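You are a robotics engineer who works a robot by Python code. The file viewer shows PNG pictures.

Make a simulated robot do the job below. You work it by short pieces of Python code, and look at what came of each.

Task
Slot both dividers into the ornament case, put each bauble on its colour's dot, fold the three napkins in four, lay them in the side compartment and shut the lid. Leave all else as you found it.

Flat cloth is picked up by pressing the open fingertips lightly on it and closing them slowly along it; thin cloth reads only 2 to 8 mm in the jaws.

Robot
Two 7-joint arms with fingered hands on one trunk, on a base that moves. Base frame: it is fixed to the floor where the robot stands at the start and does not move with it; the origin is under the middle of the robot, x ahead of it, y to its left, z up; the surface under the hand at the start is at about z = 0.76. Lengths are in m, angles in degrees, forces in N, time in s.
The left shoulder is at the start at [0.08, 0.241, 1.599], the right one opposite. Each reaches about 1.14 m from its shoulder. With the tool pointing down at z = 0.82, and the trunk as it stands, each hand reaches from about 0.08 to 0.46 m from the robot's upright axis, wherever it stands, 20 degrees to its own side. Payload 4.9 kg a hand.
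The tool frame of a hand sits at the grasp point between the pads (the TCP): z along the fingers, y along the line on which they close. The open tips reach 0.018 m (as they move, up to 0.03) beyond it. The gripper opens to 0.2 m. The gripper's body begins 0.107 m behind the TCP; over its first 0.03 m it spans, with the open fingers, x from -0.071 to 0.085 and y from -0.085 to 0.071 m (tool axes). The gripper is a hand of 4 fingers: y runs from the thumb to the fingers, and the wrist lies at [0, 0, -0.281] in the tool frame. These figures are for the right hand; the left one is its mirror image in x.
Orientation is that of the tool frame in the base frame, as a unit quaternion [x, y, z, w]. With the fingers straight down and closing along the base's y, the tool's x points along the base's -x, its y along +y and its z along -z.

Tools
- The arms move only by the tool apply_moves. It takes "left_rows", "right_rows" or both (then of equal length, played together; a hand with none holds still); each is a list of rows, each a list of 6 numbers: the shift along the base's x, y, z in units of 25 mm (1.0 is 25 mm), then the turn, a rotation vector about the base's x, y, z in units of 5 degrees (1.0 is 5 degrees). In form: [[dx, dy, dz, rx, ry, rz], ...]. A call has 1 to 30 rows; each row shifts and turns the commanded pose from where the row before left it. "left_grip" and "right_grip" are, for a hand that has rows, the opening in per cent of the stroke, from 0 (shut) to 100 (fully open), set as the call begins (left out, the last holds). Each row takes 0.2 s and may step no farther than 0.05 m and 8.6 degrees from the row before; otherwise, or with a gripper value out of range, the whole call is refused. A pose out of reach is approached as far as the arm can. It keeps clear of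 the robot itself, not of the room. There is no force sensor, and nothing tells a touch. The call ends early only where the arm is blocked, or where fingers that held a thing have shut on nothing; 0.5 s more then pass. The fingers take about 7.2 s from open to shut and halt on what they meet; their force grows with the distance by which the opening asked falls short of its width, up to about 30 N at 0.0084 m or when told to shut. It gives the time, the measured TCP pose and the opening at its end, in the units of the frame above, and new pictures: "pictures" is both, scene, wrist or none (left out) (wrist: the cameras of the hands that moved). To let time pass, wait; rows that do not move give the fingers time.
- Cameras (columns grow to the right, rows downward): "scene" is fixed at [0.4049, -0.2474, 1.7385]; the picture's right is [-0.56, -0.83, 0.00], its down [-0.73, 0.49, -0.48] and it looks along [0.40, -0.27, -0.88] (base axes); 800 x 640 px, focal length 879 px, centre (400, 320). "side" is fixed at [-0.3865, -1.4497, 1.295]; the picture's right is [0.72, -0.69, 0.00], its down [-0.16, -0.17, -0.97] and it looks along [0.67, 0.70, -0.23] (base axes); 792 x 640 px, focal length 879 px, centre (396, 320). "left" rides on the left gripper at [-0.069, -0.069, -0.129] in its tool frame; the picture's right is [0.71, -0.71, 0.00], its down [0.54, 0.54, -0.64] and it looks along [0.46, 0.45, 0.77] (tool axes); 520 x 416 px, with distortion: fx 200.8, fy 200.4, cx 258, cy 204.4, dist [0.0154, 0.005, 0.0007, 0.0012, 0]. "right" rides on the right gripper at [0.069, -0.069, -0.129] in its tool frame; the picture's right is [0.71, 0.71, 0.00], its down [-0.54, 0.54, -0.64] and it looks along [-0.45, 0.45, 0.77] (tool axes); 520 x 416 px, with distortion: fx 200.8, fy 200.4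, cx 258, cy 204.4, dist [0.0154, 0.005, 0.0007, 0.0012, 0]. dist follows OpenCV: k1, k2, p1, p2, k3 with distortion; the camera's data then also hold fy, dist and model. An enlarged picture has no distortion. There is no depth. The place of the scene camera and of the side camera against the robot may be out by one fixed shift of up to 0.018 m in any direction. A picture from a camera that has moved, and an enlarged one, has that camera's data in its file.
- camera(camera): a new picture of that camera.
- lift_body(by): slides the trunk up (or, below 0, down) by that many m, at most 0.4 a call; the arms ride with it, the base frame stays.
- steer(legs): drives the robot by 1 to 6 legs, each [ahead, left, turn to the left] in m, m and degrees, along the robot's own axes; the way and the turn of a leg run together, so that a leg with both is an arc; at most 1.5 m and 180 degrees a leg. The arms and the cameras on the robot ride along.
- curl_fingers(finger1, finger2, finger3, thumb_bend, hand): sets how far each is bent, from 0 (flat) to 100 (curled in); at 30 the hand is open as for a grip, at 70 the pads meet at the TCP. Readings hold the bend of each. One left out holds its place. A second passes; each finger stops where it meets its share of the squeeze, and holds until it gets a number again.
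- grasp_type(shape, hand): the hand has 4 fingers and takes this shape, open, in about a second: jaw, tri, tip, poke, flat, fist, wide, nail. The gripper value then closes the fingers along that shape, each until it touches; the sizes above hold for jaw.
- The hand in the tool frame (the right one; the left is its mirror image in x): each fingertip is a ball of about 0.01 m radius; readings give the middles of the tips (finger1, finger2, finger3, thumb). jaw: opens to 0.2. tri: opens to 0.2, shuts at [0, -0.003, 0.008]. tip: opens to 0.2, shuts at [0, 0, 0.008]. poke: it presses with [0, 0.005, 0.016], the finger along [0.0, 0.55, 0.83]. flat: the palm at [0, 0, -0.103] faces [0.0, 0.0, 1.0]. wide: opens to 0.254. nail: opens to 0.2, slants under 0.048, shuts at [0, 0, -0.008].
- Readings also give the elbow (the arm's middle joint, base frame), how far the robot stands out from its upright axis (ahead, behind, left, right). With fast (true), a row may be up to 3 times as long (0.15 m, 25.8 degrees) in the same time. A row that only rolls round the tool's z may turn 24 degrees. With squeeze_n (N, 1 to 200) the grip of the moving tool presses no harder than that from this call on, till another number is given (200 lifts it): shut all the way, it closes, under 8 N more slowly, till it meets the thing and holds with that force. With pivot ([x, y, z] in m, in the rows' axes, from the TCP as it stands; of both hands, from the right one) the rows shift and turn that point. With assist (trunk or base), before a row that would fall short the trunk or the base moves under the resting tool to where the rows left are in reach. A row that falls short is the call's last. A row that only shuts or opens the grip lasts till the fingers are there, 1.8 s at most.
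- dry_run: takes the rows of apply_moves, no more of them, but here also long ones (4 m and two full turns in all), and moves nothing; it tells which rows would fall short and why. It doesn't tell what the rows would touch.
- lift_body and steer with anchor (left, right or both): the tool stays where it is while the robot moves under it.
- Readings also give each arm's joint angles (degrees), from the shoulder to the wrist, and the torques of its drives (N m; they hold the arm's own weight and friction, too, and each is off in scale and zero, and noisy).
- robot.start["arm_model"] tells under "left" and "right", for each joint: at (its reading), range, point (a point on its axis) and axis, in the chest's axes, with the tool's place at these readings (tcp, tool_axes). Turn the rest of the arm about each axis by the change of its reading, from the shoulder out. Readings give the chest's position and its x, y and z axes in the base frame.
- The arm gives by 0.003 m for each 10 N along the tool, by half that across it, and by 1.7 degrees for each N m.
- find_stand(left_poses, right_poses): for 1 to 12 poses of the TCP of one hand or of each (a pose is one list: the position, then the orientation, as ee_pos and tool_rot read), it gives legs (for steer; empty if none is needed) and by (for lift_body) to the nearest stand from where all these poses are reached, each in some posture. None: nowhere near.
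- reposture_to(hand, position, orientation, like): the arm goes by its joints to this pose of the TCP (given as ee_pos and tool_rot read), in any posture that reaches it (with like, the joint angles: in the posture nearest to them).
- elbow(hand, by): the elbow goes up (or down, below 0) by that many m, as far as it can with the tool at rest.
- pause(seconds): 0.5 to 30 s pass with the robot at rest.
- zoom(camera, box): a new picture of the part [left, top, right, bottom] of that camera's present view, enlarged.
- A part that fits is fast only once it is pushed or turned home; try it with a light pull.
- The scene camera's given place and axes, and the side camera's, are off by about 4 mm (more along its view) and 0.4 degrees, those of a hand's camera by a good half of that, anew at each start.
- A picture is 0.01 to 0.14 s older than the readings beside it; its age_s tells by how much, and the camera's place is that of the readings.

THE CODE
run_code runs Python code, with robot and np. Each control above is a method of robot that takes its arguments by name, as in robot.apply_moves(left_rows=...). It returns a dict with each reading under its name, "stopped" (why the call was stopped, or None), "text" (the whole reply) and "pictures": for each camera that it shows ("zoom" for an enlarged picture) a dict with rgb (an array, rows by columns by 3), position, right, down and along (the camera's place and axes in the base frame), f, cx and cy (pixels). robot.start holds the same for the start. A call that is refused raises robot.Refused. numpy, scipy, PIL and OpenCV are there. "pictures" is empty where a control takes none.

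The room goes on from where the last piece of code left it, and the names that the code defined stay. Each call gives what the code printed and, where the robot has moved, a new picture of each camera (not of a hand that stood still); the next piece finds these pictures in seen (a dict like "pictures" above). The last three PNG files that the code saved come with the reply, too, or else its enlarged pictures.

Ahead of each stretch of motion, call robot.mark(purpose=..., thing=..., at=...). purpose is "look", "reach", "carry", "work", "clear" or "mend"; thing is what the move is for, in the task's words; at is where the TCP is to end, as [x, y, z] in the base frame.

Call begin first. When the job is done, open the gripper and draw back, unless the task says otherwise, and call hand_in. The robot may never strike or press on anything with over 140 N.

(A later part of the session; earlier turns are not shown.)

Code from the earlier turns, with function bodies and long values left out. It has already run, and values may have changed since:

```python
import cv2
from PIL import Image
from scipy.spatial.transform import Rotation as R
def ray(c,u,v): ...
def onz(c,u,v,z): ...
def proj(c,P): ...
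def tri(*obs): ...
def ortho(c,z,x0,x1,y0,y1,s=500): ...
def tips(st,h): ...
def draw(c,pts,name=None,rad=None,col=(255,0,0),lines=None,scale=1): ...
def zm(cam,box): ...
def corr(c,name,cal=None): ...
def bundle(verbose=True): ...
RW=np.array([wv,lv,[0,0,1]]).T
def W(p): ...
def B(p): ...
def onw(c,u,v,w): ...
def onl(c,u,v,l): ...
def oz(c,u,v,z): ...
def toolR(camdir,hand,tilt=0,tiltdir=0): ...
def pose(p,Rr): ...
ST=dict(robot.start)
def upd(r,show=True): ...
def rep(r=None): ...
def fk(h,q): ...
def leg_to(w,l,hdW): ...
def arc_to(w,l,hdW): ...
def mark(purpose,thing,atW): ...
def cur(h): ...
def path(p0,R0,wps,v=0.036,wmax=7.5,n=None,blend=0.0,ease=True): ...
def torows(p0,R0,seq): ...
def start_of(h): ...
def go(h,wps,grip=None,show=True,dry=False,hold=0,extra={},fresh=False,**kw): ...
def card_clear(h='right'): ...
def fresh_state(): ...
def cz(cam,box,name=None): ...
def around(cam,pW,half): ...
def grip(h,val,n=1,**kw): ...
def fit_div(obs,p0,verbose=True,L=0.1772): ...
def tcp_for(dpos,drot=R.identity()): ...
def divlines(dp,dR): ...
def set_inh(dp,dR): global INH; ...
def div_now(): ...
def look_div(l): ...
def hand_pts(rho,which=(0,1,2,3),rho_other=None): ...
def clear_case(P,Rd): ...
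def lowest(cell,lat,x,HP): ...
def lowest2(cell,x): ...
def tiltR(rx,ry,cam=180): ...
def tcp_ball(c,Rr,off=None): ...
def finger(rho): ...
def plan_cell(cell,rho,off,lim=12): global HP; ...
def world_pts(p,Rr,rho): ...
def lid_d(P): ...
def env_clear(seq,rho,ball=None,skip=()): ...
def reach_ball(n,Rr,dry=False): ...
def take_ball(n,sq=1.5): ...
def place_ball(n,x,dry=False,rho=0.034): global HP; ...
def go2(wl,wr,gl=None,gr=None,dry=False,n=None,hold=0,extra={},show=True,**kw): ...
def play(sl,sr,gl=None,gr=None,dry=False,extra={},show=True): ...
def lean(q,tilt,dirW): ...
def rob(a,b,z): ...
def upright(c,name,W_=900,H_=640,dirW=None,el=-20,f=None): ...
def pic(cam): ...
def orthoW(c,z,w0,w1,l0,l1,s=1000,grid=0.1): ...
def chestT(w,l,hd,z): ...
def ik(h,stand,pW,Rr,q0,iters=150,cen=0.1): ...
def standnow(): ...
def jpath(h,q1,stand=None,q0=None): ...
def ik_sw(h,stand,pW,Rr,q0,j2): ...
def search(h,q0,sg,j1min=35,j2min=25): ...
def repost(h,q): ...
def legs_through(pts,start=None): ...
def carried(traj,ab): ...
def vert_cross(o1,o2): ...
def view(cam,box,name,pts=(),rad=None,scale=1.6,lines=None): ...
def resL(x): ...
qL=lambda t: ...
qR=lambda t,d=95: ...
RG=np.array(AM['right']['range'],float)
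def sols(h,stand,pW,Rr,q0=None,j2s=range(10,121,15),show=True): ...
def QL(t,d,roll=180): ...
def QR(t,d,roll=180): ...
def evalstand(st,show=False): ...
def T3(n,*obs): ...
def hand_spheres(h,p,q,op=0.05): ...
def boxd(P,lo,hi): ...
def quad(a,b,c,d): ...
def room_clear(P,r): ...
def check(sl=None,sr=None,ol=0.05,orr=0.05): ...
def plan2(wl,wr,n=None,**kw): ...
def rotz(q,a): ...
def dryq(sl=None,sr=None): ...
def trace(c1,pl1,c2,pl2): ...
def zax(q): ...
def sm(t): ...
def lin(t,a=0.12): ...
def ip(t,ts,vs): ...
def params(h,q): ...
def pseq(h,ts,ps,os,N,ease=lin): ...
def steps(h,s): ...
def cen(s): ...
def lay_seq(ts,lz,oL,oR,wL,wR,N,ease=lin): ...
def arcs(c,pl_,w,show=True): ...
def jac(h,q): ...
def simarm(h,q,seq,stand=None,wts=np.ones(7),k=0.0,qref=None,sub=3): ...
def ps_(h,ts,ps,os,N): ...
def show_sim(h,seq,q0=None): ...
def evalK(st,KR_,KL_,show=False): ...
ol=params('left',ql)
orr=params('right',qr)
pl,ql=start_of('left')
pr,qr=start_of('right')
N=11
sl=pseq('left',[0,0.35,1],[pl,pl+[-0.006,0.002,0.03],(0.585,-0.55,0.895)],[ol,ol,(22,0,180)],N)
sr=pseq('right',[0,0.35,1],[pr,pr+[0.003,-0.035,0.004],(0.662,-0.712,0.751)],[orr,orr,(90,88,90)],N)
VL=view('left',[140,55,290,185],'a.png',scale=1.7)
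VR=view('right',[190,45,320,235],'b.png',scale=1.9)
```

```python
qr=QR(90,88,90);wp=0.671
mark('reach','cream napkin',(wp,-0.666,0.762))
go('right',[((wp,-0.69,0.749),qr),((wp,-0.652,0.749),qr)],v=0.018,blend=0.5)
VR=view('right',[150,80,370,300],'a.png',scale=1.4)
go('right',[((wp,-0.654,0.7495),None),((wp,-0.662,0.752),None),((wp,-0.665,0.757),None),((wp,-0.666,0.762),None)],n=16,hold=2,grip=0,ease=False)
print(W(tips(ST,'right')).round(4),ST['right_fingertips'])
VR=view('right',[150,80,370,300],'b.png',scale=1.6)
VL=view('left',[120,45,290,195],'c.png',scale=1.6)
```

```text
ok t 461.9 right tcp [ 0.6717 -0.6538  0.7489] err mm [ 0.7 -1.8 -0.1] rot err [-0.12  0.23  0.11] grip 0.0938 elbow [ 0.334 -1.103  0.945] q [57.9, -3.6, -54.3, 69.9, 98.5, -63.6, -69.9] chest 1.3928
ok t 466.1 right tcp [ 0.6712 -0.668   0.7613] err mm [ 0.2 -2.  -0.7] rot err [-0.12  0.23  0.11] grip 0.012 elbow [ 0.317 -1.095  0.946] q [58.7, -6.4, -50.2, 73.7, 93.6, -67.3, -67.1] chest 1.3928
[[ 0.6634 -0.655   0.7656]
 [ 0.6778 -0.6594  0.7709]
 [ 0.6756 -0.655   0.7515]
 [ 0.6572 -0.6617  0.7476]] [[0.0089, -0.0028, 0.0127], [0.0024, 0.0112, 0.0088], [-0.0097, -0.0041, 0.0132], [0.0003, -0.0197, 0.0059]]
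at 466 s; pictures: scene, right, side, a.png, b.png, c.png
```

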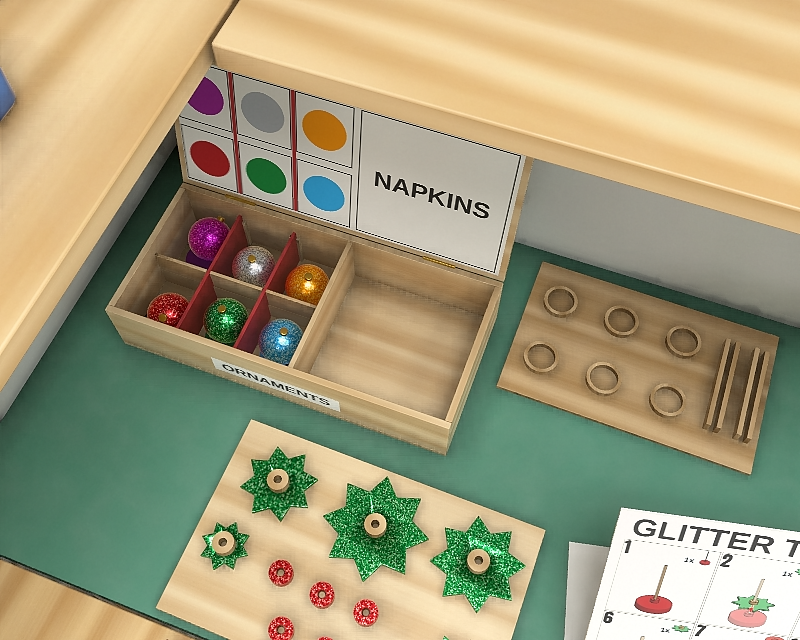

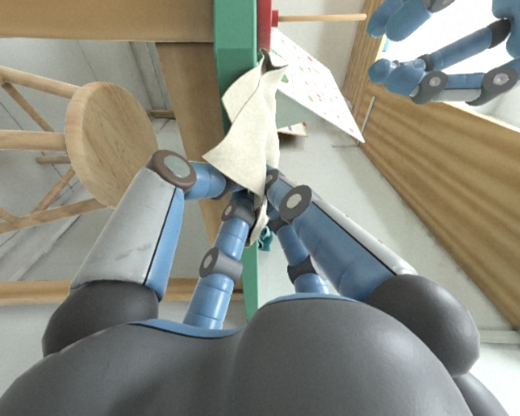

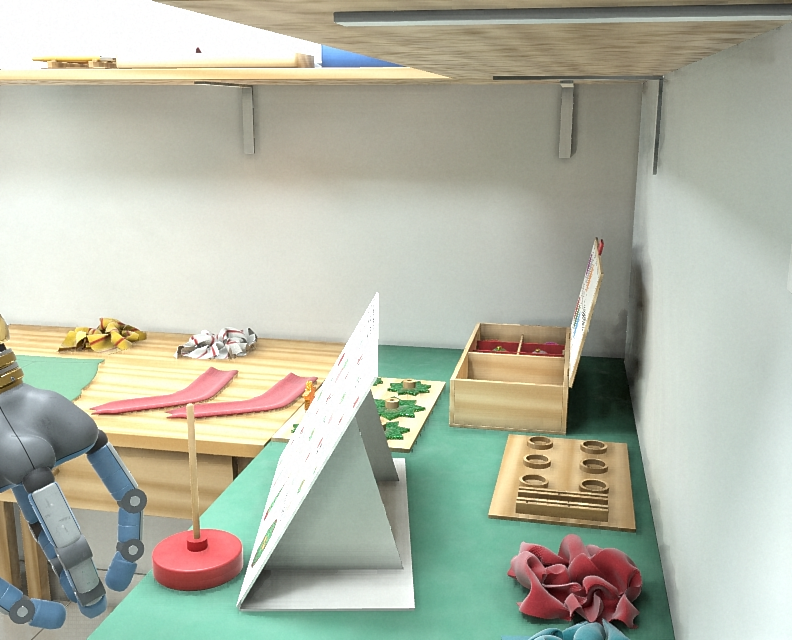

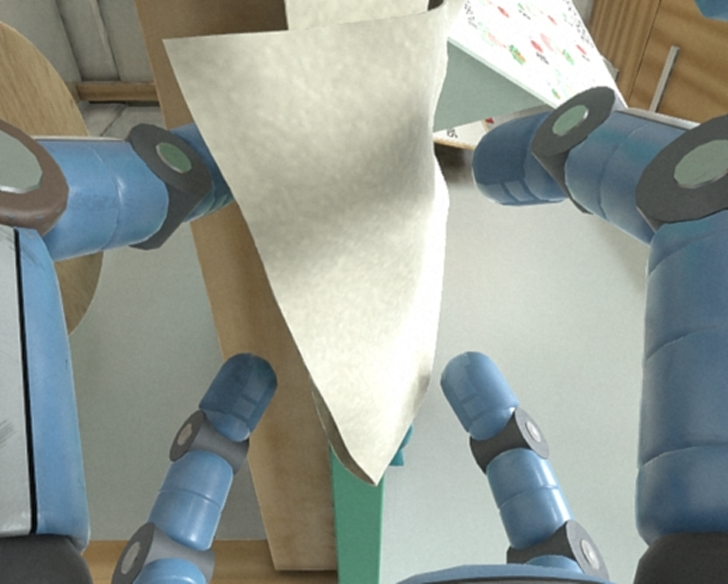

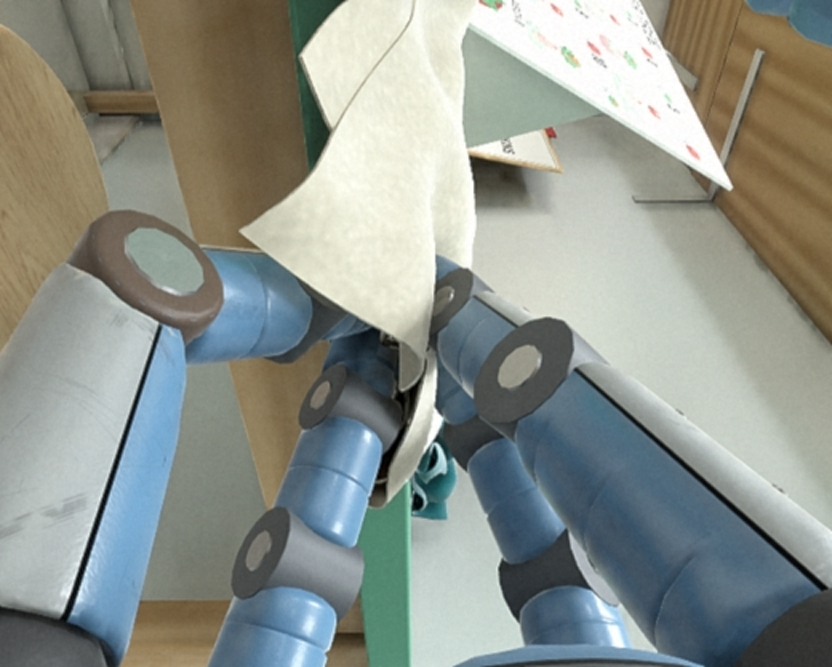

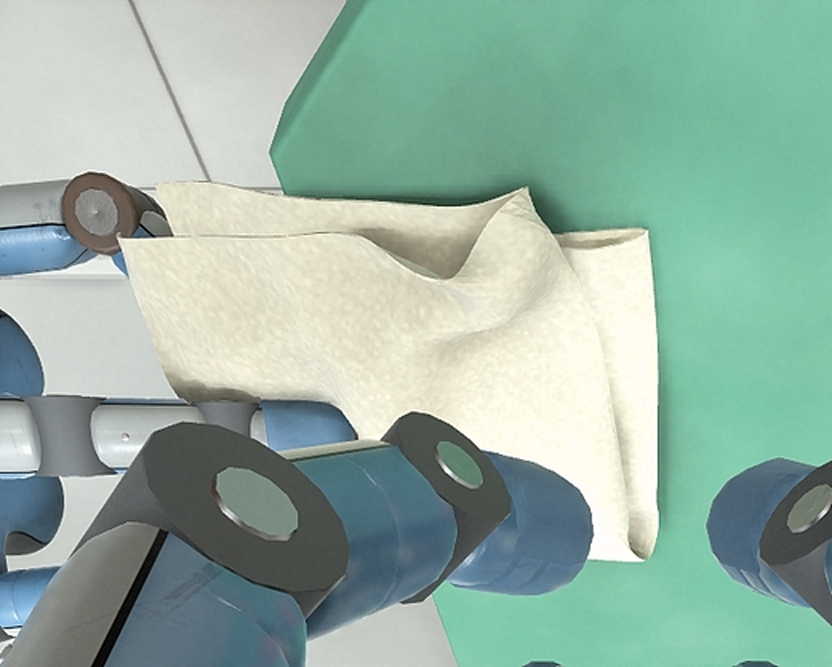

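```python
rep()
```

```text
t 466.1 base W [ 0.133 -0.963] hd 29.1 chest z 1.3928
left tcp [ 0.5857 -0.5493  0.8946] grip 0.0352 elbow [ 0.11  -0.567  0.969] q [68.1, 18.1, -85.5, 122.7, 21.3, -100.4, -45.2]
right tcp [ 0.6712 -0.668   0.7613] grip 0.012 elbow [ 0.317 -1.095  0.946] q [58.7, -6.4, -50.2, 73.7, 93.6, -67.3, -67.1]
at 466 s; pictures: none, as the robot has not moved
```

```python
from PIL import Image
c=pic('right');Image.fromarray(cv2.resize(c['rgb'],None,fx=2,fy=2,interpolation=cv2.INTER_CUBIC)).save('a.png')
c=pic('left');Image.fromarray(cv2.resize(c['rgb'],None,fx=2,fy=2,interpolation=cv2.INTER_CUBIC)).save('b.png')
c=pic('scene');Image.fromarray(c['rgb']).save('c.png')
print(ST['right_bend'],[W(t).round(4) for t in tips(ST,'right')] if not isinstance(tips(ST,'right'),dict) else {k:W(v).round(4) for k,v in tips(ST,'right').items()})
```

```text
[67.0, 69.0, 66.0, 64.0] [array([ 0.6634, -0.655 ,  0.7656]), array([ 0.6778, -0.6594,  0.7709]), array([ 0.6756, -0.655 ,  0.7515]), array([ 0.6572, -0.6617,  0.7476])]
at 466 s; pictures: a.png, b.png, c.png
```

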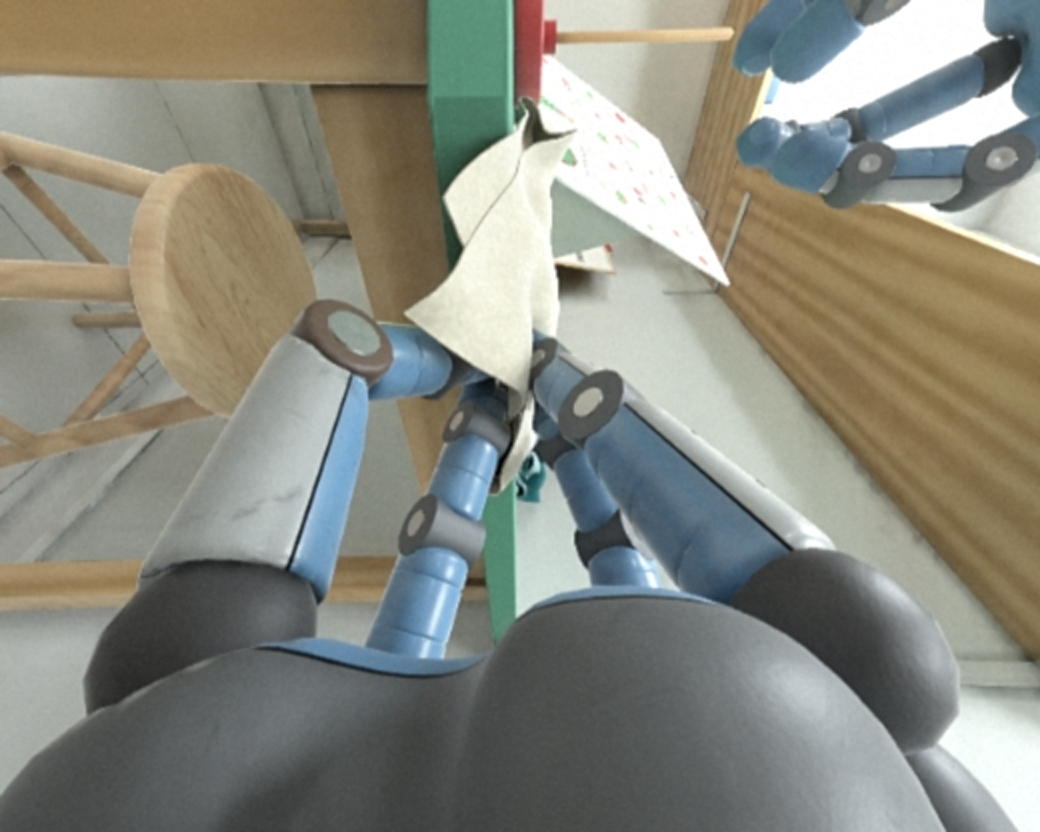

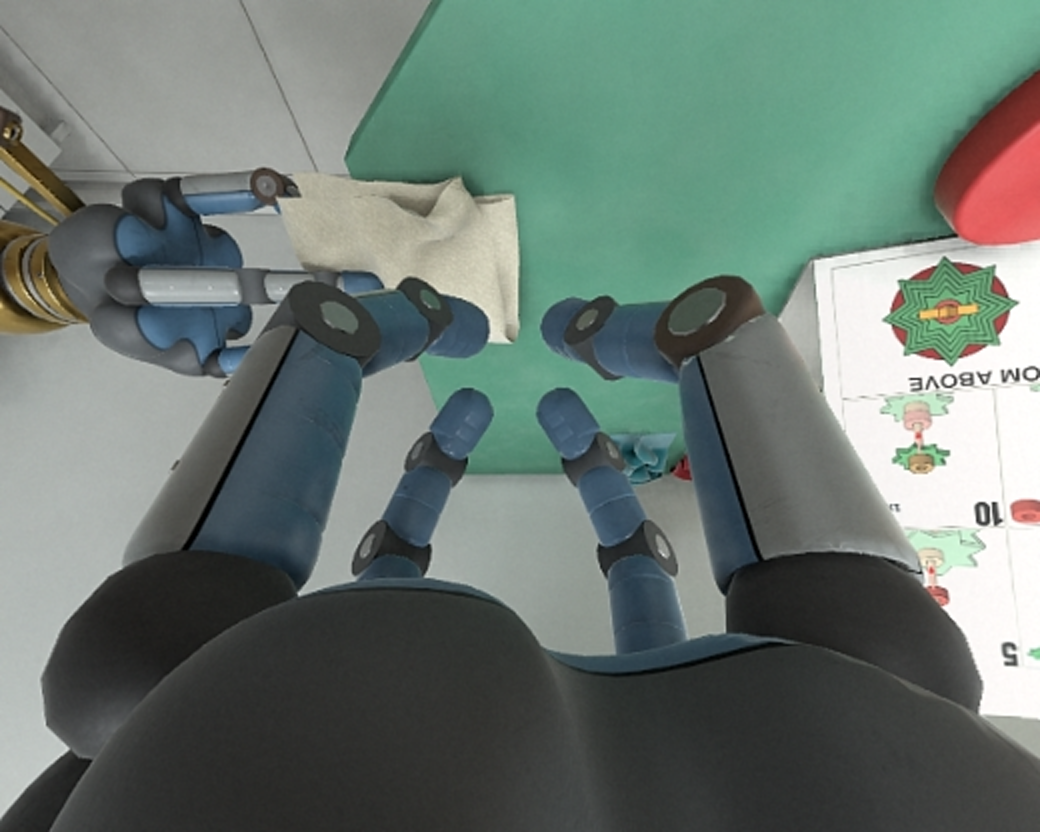

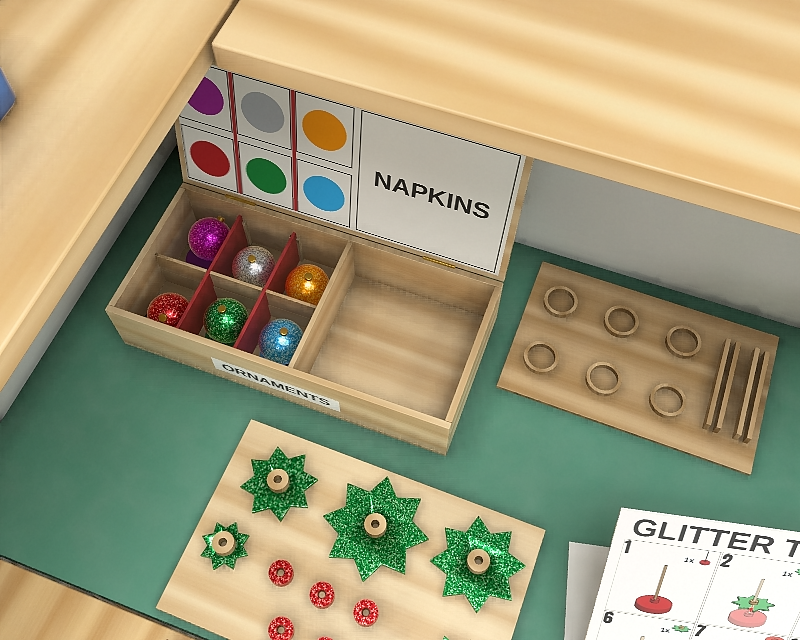

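```python
print(RG)
print(params('right',cur('right')[1]),params('left',cur('left')[1]))
```

```text
[[-107.  107.]
 [ -66.  124.]
 [-147.  147.]
 [   2.  147.]
 [-164.  164.]
 [-115.  115.]
 [-172.  172.]]
(np.float64(89.87218865799538), np.float64(88.11471042990594), np.float64(89.77286440745543)) (np.float64(21.677400269394347), np.float64(0.4810241246176384), np.float64(179.50559862597845))
at 466 s; pictures: none, as the robot has not moved
```

```python
p0,q0=cur('right');o0=params('right',q0)
TR=rob(0.47,-0.14,1.14);print(TR)
sr=pseq('right',[0,0.12,0.3,0.55,1],[p0,(0.671,-0.666,0.80),(0.671,-0.645,0.88),(0.665,-0.67,1.0),TR],[o0,(86,88,90),(68,86,90),(50,65,90),(42,15,90)],26)
pl,ql=cur('left');ol=params('left',ql);TL=rob(0.34,0.22,1.02);print(TL)
sl=pseq('left',[0,0.3,0.7,1],[pl,(0.50,-0.52,0.96),TL,TL],[ol,(30,10,180),(45,25,180),(45,25,180)],26)
print(steps('right',sr),steps('left',sl));check(sl,sr,0.035,0.0)
qa=show_sim('right',sr);qb=show_sim('left',sl)
def tf(st0,st1,p,q):
    a=np.radians(st1[2]-st0[2]);Rz=np.array([[np.cos(a),-np.sin(a)],[np.sin(a),np.cos(a)]])
    xy=np.array(st1[:2])+Rz@(np.array(p[:2])-np.array(st0[:2]))
    return np.r_[xy,p[2]+st1[3]-st0[3]],rotz(q,st1[2]-st0[2])
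def placeseq(p,q,N=40):
    o=list(params('right',q))
    s=pseq('right',[0,0.35,0.55,0.65,0.75,0.87,1],[cen((p,q)),(0.80,0.357,1.04),(0.93,0.357,0.95),(0.945,0.357,0.885),(0.92,0.357,0.865),(0.885,0.357,0.835),(0.858,0.357,0.80)],[o,(42,10,90),(38,0,90),(35,0,90),(30,0,90),(22,0,90),(12,0,90)],N)
    return [(p-0.008*zax(q),q) for p,q in s]
for st in [(0.15,-0.08,70,1.393),(0.15,-0.08,55,1.393),(0.13,0.0,70,1.393),(0.15,-0.05,45,1.393),(0.106,0.054,88,1.393)]:
    p,q=tf(standnow(),st,*sr[-1]);s=placeseq(p,q)
    Qs,e=simarm('right',qa,s,stand=st);m=np.minimum(Qs-RG[:,0],RG[:,1]-Qs)
    print(st,p.round(2),Qs[22].round(0),Qs[-1].round(0),e.round(2),m.min(0).round(0))
```

```text
[ 0.6118 -0.8562  1.14  ]
[ 0.323 -0.605  1.02 ]
(np.float64(0.028), np.float64(5.5)) (np.float64(0.03), np.float64(3.1))
clear: {'Rtable': (0.008, 1)}
right end [  19.   15.  -58.  147.  -29. -115.   74.] elbow [ 0.45 -1.08  0.97] min margin [48. 54. 76.  0. 70.  0. 95.] J2 range -12.0 16.0
left end [ 107.   76. -147.  147.  -17.  -79.   22.] elbow [-0.21 -0.4   1.25] min margin [  0.  48.   0.   0. 142.  12. 125.] J2 range 15.0 76.0
(0.15, -0.08, 70, 1.393) [0.44 0.31 1.14] [ 29.  20. -12.  99. -25. -95.  91.] [  28.   20.   -8.   89.   -7. -101.   93.] [0.54 0.05 0.99] [ 78.  77.  93.   0. 132.   0.  79.]
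(0.15, -0.08, 55, 1.393) [0.53 0.22 1.14] [ 13.  28. -17.  89. -23. -94.  97.] [ 11.  27. -11.  78.  -5. -98.  98.] [0.56 0.02 1.02] [ 91.  80.  93.   0. 134.   0.  73.]
(0.13, 0.0, 70, 1.393) [0.42 0.39 1.14] [ 38.  15. -14. 107. -22. -94.  84.] [  37.   15.  -10.   97.   -6. -102.   86.] [0.51 0.08 0.97] [ 69.  72.  92.   0. 131.   0.  86.]
(0.15, -0.05, 45, 1.393) [0.58 0.18 1.14] [  5.  30. -20.  85. -21. -93.  99.] [  2.  30. -13.  73.  -3. -96.  99.] [0.56 0.02 1.03] [ 91.  80.  93.   0. 134.   0.  72.]
(0.106, 0.054, 88, 1.393) [0.26 0.52 1.14] [ 62.   9.  -4. 115. -17. -91.  69.] [  62.    9.   -2.  104.   -5. -102.   71.] [0.45 0.17 0.96] [ 44.  53.  92.   0. 123.   0. 101.]
at 466 s; pictures: none, as the robot has not moved
```

```python
p0,q0=cur('right');o0=params('right',q0)
for (a,b,z,le,dr) in [(0.62,-0.12,1.13,58,35),(0.64,-0.16,1.13,60,30),(0.62,-0.2,1.13,55,25)]:
    TR=rob(a,b,z);print(TR)
    sr=pseq('right',[0,0.12,0.3,0.55,1],[p0,(0.671,-0.666,0.80),(0.671,-0.645,0.88),(0.68,-0.66,0.99),TR],[o0,(86,88,90),(72,86,90),(60,70,90),(le,dr,90)],24)
    qa=show_sim('right',sr)
    for st in [(0.15,-0.05,55,1.393),(0.15,-0.05,62,1.393)]:
        p,q=tf(standnow(),st,*sr[-1]);s=placeseq(p,q)
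        Qs,e=simarm('right',qa,s,stand=st);m=np.minimum(Qs-RG[:,0],RG[:,1]-Qs)
        print('  ',st,p.round(2),Qs[22].round(0),Qs[-1].round(0),e.round(2),m.min(0).round(0))
pl,ql=cur('left');ol=params('left',ql);TL=rob(0.50,0.32,0.93);print(TL)
sl=pseq('left',[0,0.6,1],[pl,TL,TL],[ol,(30,25,180),(30,25,180)],24)
print(steps('right',sr),steps('left',sl));check(sl,sr,0.035,0.0);qb=show_sim('left',sl)
print({k:v for k,v in ST.items() if 'stand' in k or 'out' in k})
```

```text
[ 0.7331 -0.7657  1.13  ]
right end [ 51.   9. -72. 145.  -8. -92.  60.] elbow [ 0.41 -1.13  0.95] min margin [ 48.  54.  74.   2.  70.  23. 105.] J2 range -12.0 9.0
   (0.15, -0.05, 55, 1.393) [0.6  0.39 1.13] [ 35.  30. -45.  93. -12. -98. 106.] [ 32.  28. -39.  83.   7. -99. 106.] [ 0.6  -0.    1.02] [ 56.  75.  75.   2. 144.   0.  65.]
   (0.15, -0.05, 62, 1.393) [0.55 0.44 1.13] [ 45.  26. -45.  98. -14. -99. 102.] [  42.   24.  -39.   88.    5. -101.  104.] [0.59 0.01 1.  ] [ 56.  75.  75.   2. 141.   0.  68.]
[ 0.7701 -0.7909  1.13  ]
right end [ 55.   8. -72. 144.  -9. -89.  60.] elbow [ 0.41 -1.13  0.95] min margin [ 48.  54.  74.   3.  70.  26. 105.] J2 range -12.0 8.0
   (0.15, -0.05, 55, 1.393) [0.65 0.38 1.13] [ 35.  30. -46.  93. -12. -98. 106.] [ 32.  28. -39.  83.   7. -99. 106.] [ 0.6  -0.    1.02] [ 52.  74.  75.   4. 144.   0.  65.]
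   (0.15, -0.05, 62, 1.393) [0.59 0.44 1.13] [ 45.  27. -45.  98. -14. -99. 103.] [  42.   24.  -40.   88.    5. -101.  104.] [0.59 0.01 1.  ] [ 52.  74.  75.   3. 141.   0.  68.]
[ 0.7721 -0.8356  1.13  ]
right end [ 53.  11. -67. 146.  -8. -98.  63.] elbow [ 0.43 -1.14  0.96] min margin [ 48.  54.  77.   1.  70.  17. 105.] J2 range -12.0 11.0
   (0.15, -0.05, 55, 1.393) [0.67 0.34 1.13] [ 35.  30. -46.  93. -12. -98. 106.] [ 32.  28. -39.  83.   7. -99. 106.] [ 0.6  -0.    1.02] [ 54.  77.  80.   1. 145.   0.  65.]
   (0.15, -0.05, 62, 1.393) [0.62 0.4  1.13] [ 45.  27. -45.  98. -14. -99. 103.] [  42.   24.  -39.   88.    5. -101.  104.] [0.59 0.01 1.  ] [ 54.  77.  80.   1. 142.   0.  68.]
[ 0.4141 -0.4398  0.93  ]
(np.float64(0.031), np.float64(5.4)) (np.float64(0.025), np.float64(3.1))
clear: {'Rtable': (0.008, 1)}
left end [ 107.   47. -118.  141.   26.  -83.  -14.] elbow [-0.11 -0.47  1.07] min margin [  0.  77.  28.   6. 138.  14. 125.] J2 range 15.0 47.0
{'stands out': [0.66, 0.3, 0.44, 0.35], 'right hand out of reach, approached as far as the arm can': 'row 1', "right joints allow a turn about the tool's z of": [240.0, -100.0], "left joints allow a turn about the tool's z of": [230.0, -230.0], 'left hand out of reach, approached as far as the arm can': 'row 1'}
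at 466 s; pictures: none, as the robot has not moved
```

```python
p0,q0=cur('right');o0=params('right',q0)
TR=rob(0.62,-0.10,0.98);print(TR)
sr=pseq('right',[0,0.15,0.45,0.75,1],[p0,(0.671,-0.666,0.80),(0.671,-0.64,0.88),(0.685,-0.67,0.95),TR],[o0,(86,88,90),(72,86,90),(56,65,90),(45,40,90)],20)
qa=show_sim('right',sr)
for st in [(0.15,-0.05,55,1.543),(0.15,-0.05,62,1.543),(0.15,-0.05,48,1.543)]:
    p,q=tf(standnow(),st,*sr[-1]);s=placeseq(p,q)
    Qs,e=simarm('right',qa,s,stand=st);m=np.minimum(Qs-RG[:,0],RG[:,1]-Qs)
    print('  ',st,p.round(2),Qs[22].round(0),Qs[-1].round(0),e.round(2),m.min(0).round(0))
pl,ql=cur('left');ol=params('left',ql)
for TL,o in [(rob(0.50,0.26,0.85),(35,15,180)),(rob(0.52,0.22,0.85),(38,10,180)),(rob(0.45,0.22,0.84),(25,10,180))]:
    print(TL)
    sl=pseq('left',[0,0.6,1],[pl,TL,TL],[ol,o,o],20)
    print(steps('right',sr),steps('left',sl));check(sl,sr,0.035,0.0);qb=show_sim('left',sl)
    p,q=tf(standnow(),(0.15,-0.05,55,1.543),*sl[-1]);print(p,p-0.281*zax(q))
```

```text
[ 0.7234 -0.7482  0.98  ]
right end [ 63. -13. -72. 133.  -7. -84.  36.] elbow [ 0.27 -1.05  0.96] min margin [ 44.  50.  75.  14.  70.  31. 105.] J2 range -16.0 -6.0
   (0.15, -0.05, 55, 1.543) [0.59 0.4  1.13] [107. -39. -91.  87. -53. -54.  69.] [107. -37. -90.  77. -41. -68.  63.] [0.26 0.12 1.19] [  0.  27.  48.  14. 111.  31. 100.]
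   (0.15, -0.05, 62, 1.543) [0.53 0.45 1.13] [107. -33. -90.  93. -47. -58.  69.] [107. -31. -90.  83. -35. -73.  64.] [0.27 0.1  1.16] [  0.  33.  51.  14. 116.  31.  99.]
   (0.15, -0.05, 48, 1.543) [0.64 0.34 1.13] [107. -43. -93.  81. -58. -51.  71.] [107. -42. -89.  71. -48. -64.  64.] [0.26 0.13 1.21] [  0.  22.  45.  14. 106.  31. 100.]
[ 0.4433 -0.4922  0.85  ]
(np.float64(0.023), np.float64(6.3)) (np.float64(0.022), np.float64(2.8))
clear: {'Rtable': (0.008, 0)}
left end [ 107.   49. -133.  134.   17.  -64.  -15.] elbow [-0.12 -0.47  1.08] min margin [  0.  75.  14.  13. 143.  15. 124.] J2 range 15.0 49.0
[0.2238 0.5087 1.0002] [0.1019 0.4033 1.2304]
[ 0.4802 -0.5174  0.85  ]
(np.float64(0.023), np.float64(6.3)) (np.float64(0.017), np.float64(2.7))
clear: {'Ltable': (0.069, 19), 'Rtable': (0.008, 0)}
left end [ 107.   44. -133.  132.   16.  -63.  -22.] elbow [-0.1  -0.49  1.05] min margin [  0.  80.  14.  15. 143.  15. 124.] J2 range 15.0 44.0
[0.268  0.5021 1.0002] [0.1278 0.4008 1.2216]
[ 0.4191 -0.5515  0.84  ]
(np.float64(0.023), np.float64(6.3)) (np.float64(0.025), np.float64(1.5))
clear: {'Rtable': (0.008, 0)}
left end [ 107.   44. -135.  137.   20.  -78.  -21.] elbow [-0.1  -0.49  1.05] min margin [  0.  80.  12.  10. 143.  15. 125.] J2 range 15.0 44.0
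[0.2279 0.4448 0.9902] [0.1317 0.3752 1.2449]
at 466 s; pictures: none, as the robot has not moved
```

```python
sr=pseq('right',[0,0.25,0.65,1],[p0,(0.671,-0.666,0.80),(0.671,-0.635,0.88),(0.675,-0.645,0.935)],[o0,(86,88,90),(72,86,90),(62,80,90)],12)
qa=show_sim('right',sr)
TR=rob(0.62,-0.12,0.98);QT=QR(42,35,90)
S=sols('right',standnow(),TR,QT,qa,j2s=range(5,70,10))
for q,e,m in S:
    d,sk,T,E=jpath('right',q,q0=qa)
    st=(0.15,-0.05,55,1.543)
    p,qq=tf(standnow(),st,TR,QT);s=placeseq(p,qq)
    Qs,e=simarm('right',q,s,stand=st);m=np.minimum(Qs-RG[:,0],RG[:,1]-Qs)
    print(q.round(0),round(d,3),round(sk,3),'|',Qs[22].round(0),Qs[-1].round(0),e.round(2),m.min(0).round(0))
```

```text
right end [ 52. -10. -55. 118.  39. -71.  -6.] elbow [ 0.28 -1.08  0.95] min margin [ 48.  54.  92.  29.  71.  44. 106.] J2 range -12.0 -6.0
    [-16.  -1.  -0. 133.  -7. -90.  53.] elbow [ 0.34 -1.11  0.95] margin 14.0 j 4
[-16.  -1.  -0. 133.  -7. -90.  53.] 0.042 0.023 | [ -4.  20.   9.  78. -32. -74.  97.] [ -3.  24.  14.  62. -14. -78.  92.] [0.52 0.06 1.15] [ 91.  65. 133.  14. 131.  23.  74.]
at 466 s; pictures: none, as the robot has not moved
```

```python
def swivel(h,stand,pW,Rr,q0,n=40,step=6.0):
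    "walk the self-motion both ways from an IK solution"
    c,Rc=chestT(*stand);pt=Rc.T@(np.array(pW)-c);Rt=Rc.T@RW.T@Rr.as_matrix()
    def fix(q):
        for _ in range(6):
            J,t,Rm,P=jac(h,q);e=np.r_[pt-t,R.from_matrix(Rt@Rm.T).as_rotvec()]
            q=q+np.degrees(np.linalg.pinv(J)@e)
        return q
    out=[];qs=fix(np.array(q0,float))
    for sg in(-1,1):
        q=qs.copy();prev=None;L=[]
        for i in range(n):
            J=jac(h,q)[0];v=np.linalg.svd(J)[2][-1]
            if prev is None: v=v*sg*np.sign(v[2])
            elif v@prev<0: v=-v
            prev=v;q=fix(q+v*step)
            if np.minimum(q-RG[:,0],RG[:,1]-q).min()<0: break
            L.append(q.copy())
        out=L[::-1]+[qs] if sg<0 else out+L
    return [(q,c+Rc@jac(h,q)[3][3]) for q in out]
Sw=swivel('right',standnow(),TR,QT,S[0][0],n=20,step=12)
for q,e in Sw:
    d,sk,T,E=jpath('right',q,q0=qa)
    st=(0.15,-0.05,55,1.543)
    p,qq=tf(standnow(),st,TR,QT);s=placeseq(p,qq)
    Qs,e2=simarm('right',q,s,stand=st);m=np.minimum(Qs-RG[:,0],RG[:,1]-Qs)
    print(q.round(0),e.round(2),round(d,3),round(sk,3),'|',Qs[-1].round(0),e2.round(2),m.min(0).round(0))
```

```text
[ 92. -62. -70. 133. -21. -72. -13.] [ 0.18 -0.77  1.17] 0.034 0.023 | [107. -37. -90.  77. -42. -68.  63.] [0.26 0.12 1.19] [  0.   0.  57.  14. 103.  44. 105.]
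[ 89. -54. -72. 133. -21. -75.  -5.] [ 0.18 -0.81  1.12] 0.031 0.02 | [107. -37. -90.  77. -42. -68.  63.] [0.26 0.12 1.19] [  0.   0.  57.  14. 103.  41. 105.]
[ 86. -47. -75. 133. -20. -78.   3.] [ 0.18 -0.85  1.08] 0.027 0.017 | [107. -37. -90.  77. -41. -68.  63.] [0.26 0.12 1.19] [  0.   7.  57.  14. 104.  38. 105.]
[ 83. -39. -77. 133. -18. -80.  11.] [ 0.19 -0.89  1.04] 0.024 0.014 | [107. -37. -90.  77. -41. -68.  63.] [0.26 0.12 1.19] [  0.  15.  57.  14. 106.  35. 105.]
[ 80. -32. -79. 133. -17. -83.  19.] [ 0.21 -0.93  1.01] 0.02 0.01 | [107. -37. -90.  77. -41. -68.  63.] [0.26 0.12 1.19] [  0.  23.  57.  14. 108.  32. 104.]
[ 77. -24. -80. 133. -15. -85.  27.] [ 0.23 -0.98  0.98] 0.016 0.007 | [107. -37. -90.  77. -41. -68.  63.] [0.26 0.12 1.19] [  0.  26.  54.  14. 110.  30. 104.]
[ 74. -16. -81. 133. -12. -87.  35.] [ 0.26 -1.02  0.96] 0.013 0.003 | [107. -37. -90.  77. -41. -68.  63.] [0.26 0.12 1.19] [  0.  27.  51.  14. 111.  28. 102.]
[ 69. -10. -79. 133. -10. -88.  42.] [ 0.29 -1.06  0.95] 0.011 0.001 | [107. -37. -90.  77. -41. -68.  63.] [0.26 0.12 1.19] [  0.  28.  47.  14. 111.  27.  99.]
[ 62.  -6. -74. 133.  -9. -89.  47.] [ 0.31 -1.08  0.95] 0.011 0.001 | [ 34.  30. -52.  62.  13. -78. 112.] [ 0.61 -0.    1.17] [ 44.  60.  66.  14. 142.  18.  54.]
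[ 53.  -4. -67. 133.  -8. -90.  49.] [ 0.32 -1.09  0.95] 0.013 0.002 | [ 33.  29. -48.  62.  11. -78. 111.] [ 0.61 -0.    1.17] [ 54.  62.  77.  14. 140.  19.  55.]
[ 44.  -3. -59. 133.  -7. -90.  50.] [ 0.33 -1.1   0.95] 0.016 0.004 | [ 30.  28. -43.  62.   8. -78. 109.] [0.6  0.   1.17] [ 63.  63.  86.  14. 138.  20.  57.]
[ 36.  -2. -51. 133.  -7. -90.  51.] [ 0.33 -1.1   0.95] 0.019 0.006 | [ 27.  27. -37.  62.   5. -79. 107.] [0.59 0.01 1.16] [ 71.  64.  95.  14. 137.  21.  60.]
[ 27.  -2. -42. 133.  -7. -90.  51.] [ 0.34 -1.11  0.95] 0.023 0.009 | [ 23.  26. -30.  62.   2. -79. 105.] [0.57 0.02 1.16] [ 80.  64. 104.  14. 136.  22.  63.]
[ 18.  -2. -34. 133.  -7. -90.  52.] [ 0.34 -1.11  0.95] 0.027 0.012 | [ 18.  25. -22.  62.  -1. -79. 102.] [0.56 0.02 1.16] [ 86.  64. 112.  14. 135.  22.  65.]
[ 10.  -2. -25. 133.  -7. -90.  52.] [ 0.34 -1.11  0.95] 0.031 0.014 | [ 13.  24. -13.  62.  -4. -79. 100.] [0.55 0.03 1.15] [ 92.  64. 121.  14. 134.  23.  67.]
[  1.  -1. -17. 133.  -7. -90.  52.] [ 0.34 -1.11  0.95] 0.035 0.017 | [  8.  24.  -4.  62.  -8. -79.  97.] [0.54 0.04 1.15] [ 98.  65. 129.  14. 133.  23.  70.]
[ -7.  -1.  -9. 133.  -7. -90.  52.] [ 0.34 -1.11  0.95] 0.038 0.02 | [  2.  24.   5.  62. -11. -78.  95.] [0.53 0.05 1.15] [ 99.  65. 138.  14. 132.  23.  72.]
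[-16.  -1.  -0. 133.  -7. -90.  53.] [ 0.34 -1.11  0.95] 0.042 0.023 | [ -3.  24.  14.  62. -14. -78.  92.] [0.52 0.06 1.15] [ 91.  65. 133.  14. 131.  23.  74.]
[-24.  -1.   8. 133.  -6. -90.  53.] [ 0.34 -1.11  0.95] 0.045 0.025 | [ -9.  25.  23.  62. -18. -77.  90.] [0.51 0.07 1.16] [ 82.  65. 124.  14. 129.  24.  76.]
[-33.  -1.  17. 133.  -6. -90.  53.] [ 0.34 -1.11  0.95] 0.049 0.028 | [-14.  26.  32.  62. -21. -76.  87.] [0.5  0.08 1.16] [ 74.  65. 115.  14. 127.  24.  79.]
[-41.  -2.  25. 133.  -6. -90.  53.] [ 0.35 -1.12  0.95] 0.052 0.031 | [-19.  28.  41.  62. -25. -75.  85.] [0.49 0.1  1.16] [ 65.  64. 106.  14. 125.  24.  81.]
[-50.  -2.  33. 133.  -6. -90.  54.] [ 0.35 -1.12  0.95] 0.055 0.033 | [-23.  29.  49.  62. -29. -74.  82.] [0.48 0.11 1.17] [ 57.  64.  98.  14. 123.  24.  83.]
[-59.  -2.  42. 133.  -6. -90.  54.] [ 0.35 -1.12  0.95] 0.059 0.036 | [-26.  32.  56.  62. -33. -72.  79.] [0.47 0.12 1.18] [ 48.  64.  91.  14. 120.  24.  86.]
[-67.  -2.  50. 133.  -6. -90.  55.] [ 0.35 -1.12  0.95] 0.062 0.039 | [-28.  34.  62.  62. -36. -71.  77.] [0.46 0.14 1.18] [ 40.  64.  85.  14. 118.  24.  88.]
[-76.  -3.  59. 133.  -6. -90.  55.] [ 0.36 -1.12  0.95] 0.067 0.042 | [-30.  36.  67.  62. -39. -69.  75.] [0.46 0.15 1.19] [ 31.  63.  80.  14. 116.  24.  90.]
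[-84.  -4.  67. 133.  -5. -90.  56.] [ 0.36 -1.13  0.95] 0.073 0.046 | [-31.  37.  71.  62. -41. -68.  74.] [0.45 0.16 1.2 ] [ 23.  62.  76.  14. 114.  24.  91.]
[-93.  -6.  74. 133.  -4. -91.  59.] [ 0.37 -1.14  0.95] 0.084 0.054 | [-31.  38.  74.  62. -43. -67.  72.] [0.45 0.16 1.2 ] [ 14.  60.  71.  14. 113.  24.  92.]
[-100.  -10.   79.  133.   -3.  -91.   63.] [ 0.4  -1.16  0.95] 0.108 0.069 | [-32.  39.  76.  62. -44. -66.  72.] [0.45 0.17 1.2 ] [  5.  56.  62.  14. 112.  23.  93.]
[-105.  -16.   81.  133.   -0.  -91.   70.] [ 0.43 -1.19  0.96] 0.147 0.093 | [-107.  -40.   91.   72.   29.  -76.  130.] [ 0.68 -0.17  1.2 ] [  0.  26.  51.  14. 135.  14.  37.]
at 466 s; pictures: none, as the robot has not moved
```

```python
for (a,b,z,le,dr) in [(0.60,-0.22,0.98,42,40),(0.60,-0.25,0.98,42,35),(0.58,-0.25,0.98,42,45),(0.60,-0.20,0.98,42,50)]:
    TR=rob(a,b,z)
    sr=pseq('right',[0,0.15,0.42,0.68,1],[p0,(0.671,-0.666,0.80),(0.671,-0.645,0.88),(0.70,-0.70,0.95),TR],[o0,(86,88,90),(72,86,90),(56,72,90),(le,dr,90)],20)
    print(TR.round(3));qa=show_sim('right',sr)
    for st in [(0.15,-0.05,55,1.543),(0.15,-0.05,65,1.543)]:
        p,q=tf(standnow(),st,*sr[-1]);s=placeseq(p,q)
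        Qs,e=simarm('right',qa,s,stand=st);m=np.minimum(Qs-RG[:,0],RG[:,1]-Qs)
        print('  ',st,p.round(2),Qs[22].round(0),Qs[-1].round(0),e.round(2),m.min(0).round(0))
```

```text
[ 0.764 -0.863  0.98 ]
right end [ 59.  -9. -52. 137.   7. -92.  27.] elbow [ 0.3  -1.08  0.95] min margin [ 48.  54.  94.  10.  70.  23. 105.] J2 range -12.0 -6.0
   (0.15, -0.05, 55, 1.543) [0.67 0.32 1.13] [ 39.  28. -55.  78. -12. -82. 116.] [ 33.  29. -48.  62.  11. -78. 111.] [ 0.61 -0.    1.17] [ 48.  57.  80.  10. 140.  19.  55.]
   (0.15, -0.05, 65, 1.543) [0.6  0.4  1.13] [ 56.  22. -56.  86. -15. -82. 111.] [ 51.  24. -51.  71.   8. -81. 108.] [0.59 0.   1.15] [ 44.  54.  82.  10. 134.  23.  60.]
[ 0.779 -0.889  0.98 ]
right end [ 60.  -9. -51. 137.   5. -91.  29.] elbow [ 0.3  -1.08  0.95] min margin [ 47.  54.  94.  10.  70.  24. 105.] J2 range -12.0 -6.0
   (0.15, -0.05, 55, 1.543) [0.7  0.3  1.13] [ 39.  28. -54.  78. -12. -82. 116.] [ 33.  29. -48.  62.  11. -78. 111.] [ 0.61 -0.    1.17] [ 47.  57.  80.  10. 141.  20.  55.]
   (0.15, -0.05, 65, 1.543) [0.63 0.39 1.13] [ 56.  22. -56.  86. -16. -82. 111.] [ 50.  24. -51.  71.   8. -81. 108.] [0.59 0.   1.15] [ 44.  55.  83.  10. 135.  23.  60.]
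[ 0.761 -0.899  0.98 ]
right end [ 61. -10. -46. 138.  15. -95.  18.] elbow [ 0.29 -1.08  0.95] min margin [ 46.  54.  94.   9.  70.  20. 105.] J2 range -12.0 -6.0
   (0.15, -0.05, 55, 1.543) [0.69 0.28 1.13] [ 39.  28. -55.  78. -12. -82. 116.] [ 33.  29. -49.  62.  11. -78. 111.] [ 0.61 -0.    1.17] [ 46.  55.  80.   9. 141.  20.  55.]
   (0.15, -0.05, 65, 1.543) [0.62 0.37 1.13] [ 56.  22. -57.  86. -15. -82. 111.] [ 51.  24. -51.  71.   8. -81. 108.] [0.59 0.   1.15] [ 42.  52.  82.   8. 135.  20.  60.]
[ 0.755 -0.845  0.98 ]
right end [ 58.  -7. -51. 136.  15. -94.  21.] elbow [ 0.31 -1.09  0.95] min margin [ 48.  54.  94.  11.  70.  21. 105.] J2 range -12.0 -6.0
   (0.15, -0.05, 55, 1.543) [0.66 0.33 1.13] [ 38.  27. -54.  78. -13. -82. 115.] [ 32.  29. -48.  62.  11. -78. 111.] [ 0.61 -0.    1.17] [ 49.  58.  81.  11. 140.  20.  55.]
   (0.15, -0.05, 65, 1.543) [0.58 0.41 1.13] [ 56.  22. -56.  86. -15. -82. 111.] [ 51.  24. -51.  71.   8. -81. 108.] [0.59 0.   1.15] [ 44.  54.  83.  10. 134.  21.  60.]
at 466 s; pictures: none, as the robot has not moved
```

```python
TR=rob(0.60,-0.20,0.98)
sr=pseq('right',[0,0.15,0.42,0.68,1],[p0,(0.671,-0.666,0.80),(0.671,-0.645,0.88),(0.70,-0.70,0.95),TR],[o0,(86,88,90),(72,86,90),(56,72,90),(42,50,90)],20)
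pl,ql=cur('left');ol=params('left',ql);TL=rob(0.54,0.21,0.85);o=(35,10,180)
sl=pseq('left',[0,0.45,1],[pl,TL,TL],[ol,o,o],20);check(sl,sr,0.035,0.0)
mark('carry','cream napkin',(0.858,0.357,0.80))
r=play(sl[:9],sr[:9])
SRrest=sr[9:]
c=pic('right');upright(c,'a.png')
c=view('side',(0,100,400,424),'b.png')
c=pic('left');Image.fromarray(cv2.resize(c['rgb'],None,fx=2,fy=2,interpolation=cv2.INTER_CUBIC)).save('c.png')
```

```text
clear: {'Ltable': (0.063, 19), 'Rtable': (0.008, 0)}
ok t 468.6 chest 1.3937
  left tcp [ 0.5024 -0.5156  0.8491] err mm [-0.1  0.8 -0.9] rot 0.2 grip 0.0352 elbow [-0.066 -0.478  1.044] q [100.3, 41.8, -127.3, 130.2, 19.0, -67.5, -21.1]
  right tcp [ 0.6719 -0.6463  0.8864] err mm [ 0.5 -0.6 -0.3] rot 0.2 grip 0.0118 elbow [ 0.267 -1.072  0.953] q [55.4, -13.3, -50.3, 108.2, 54.8, -68.9, -26.4]
at 470 s; pictures: scene, right, left, side, a.png, b.png, c.png
```

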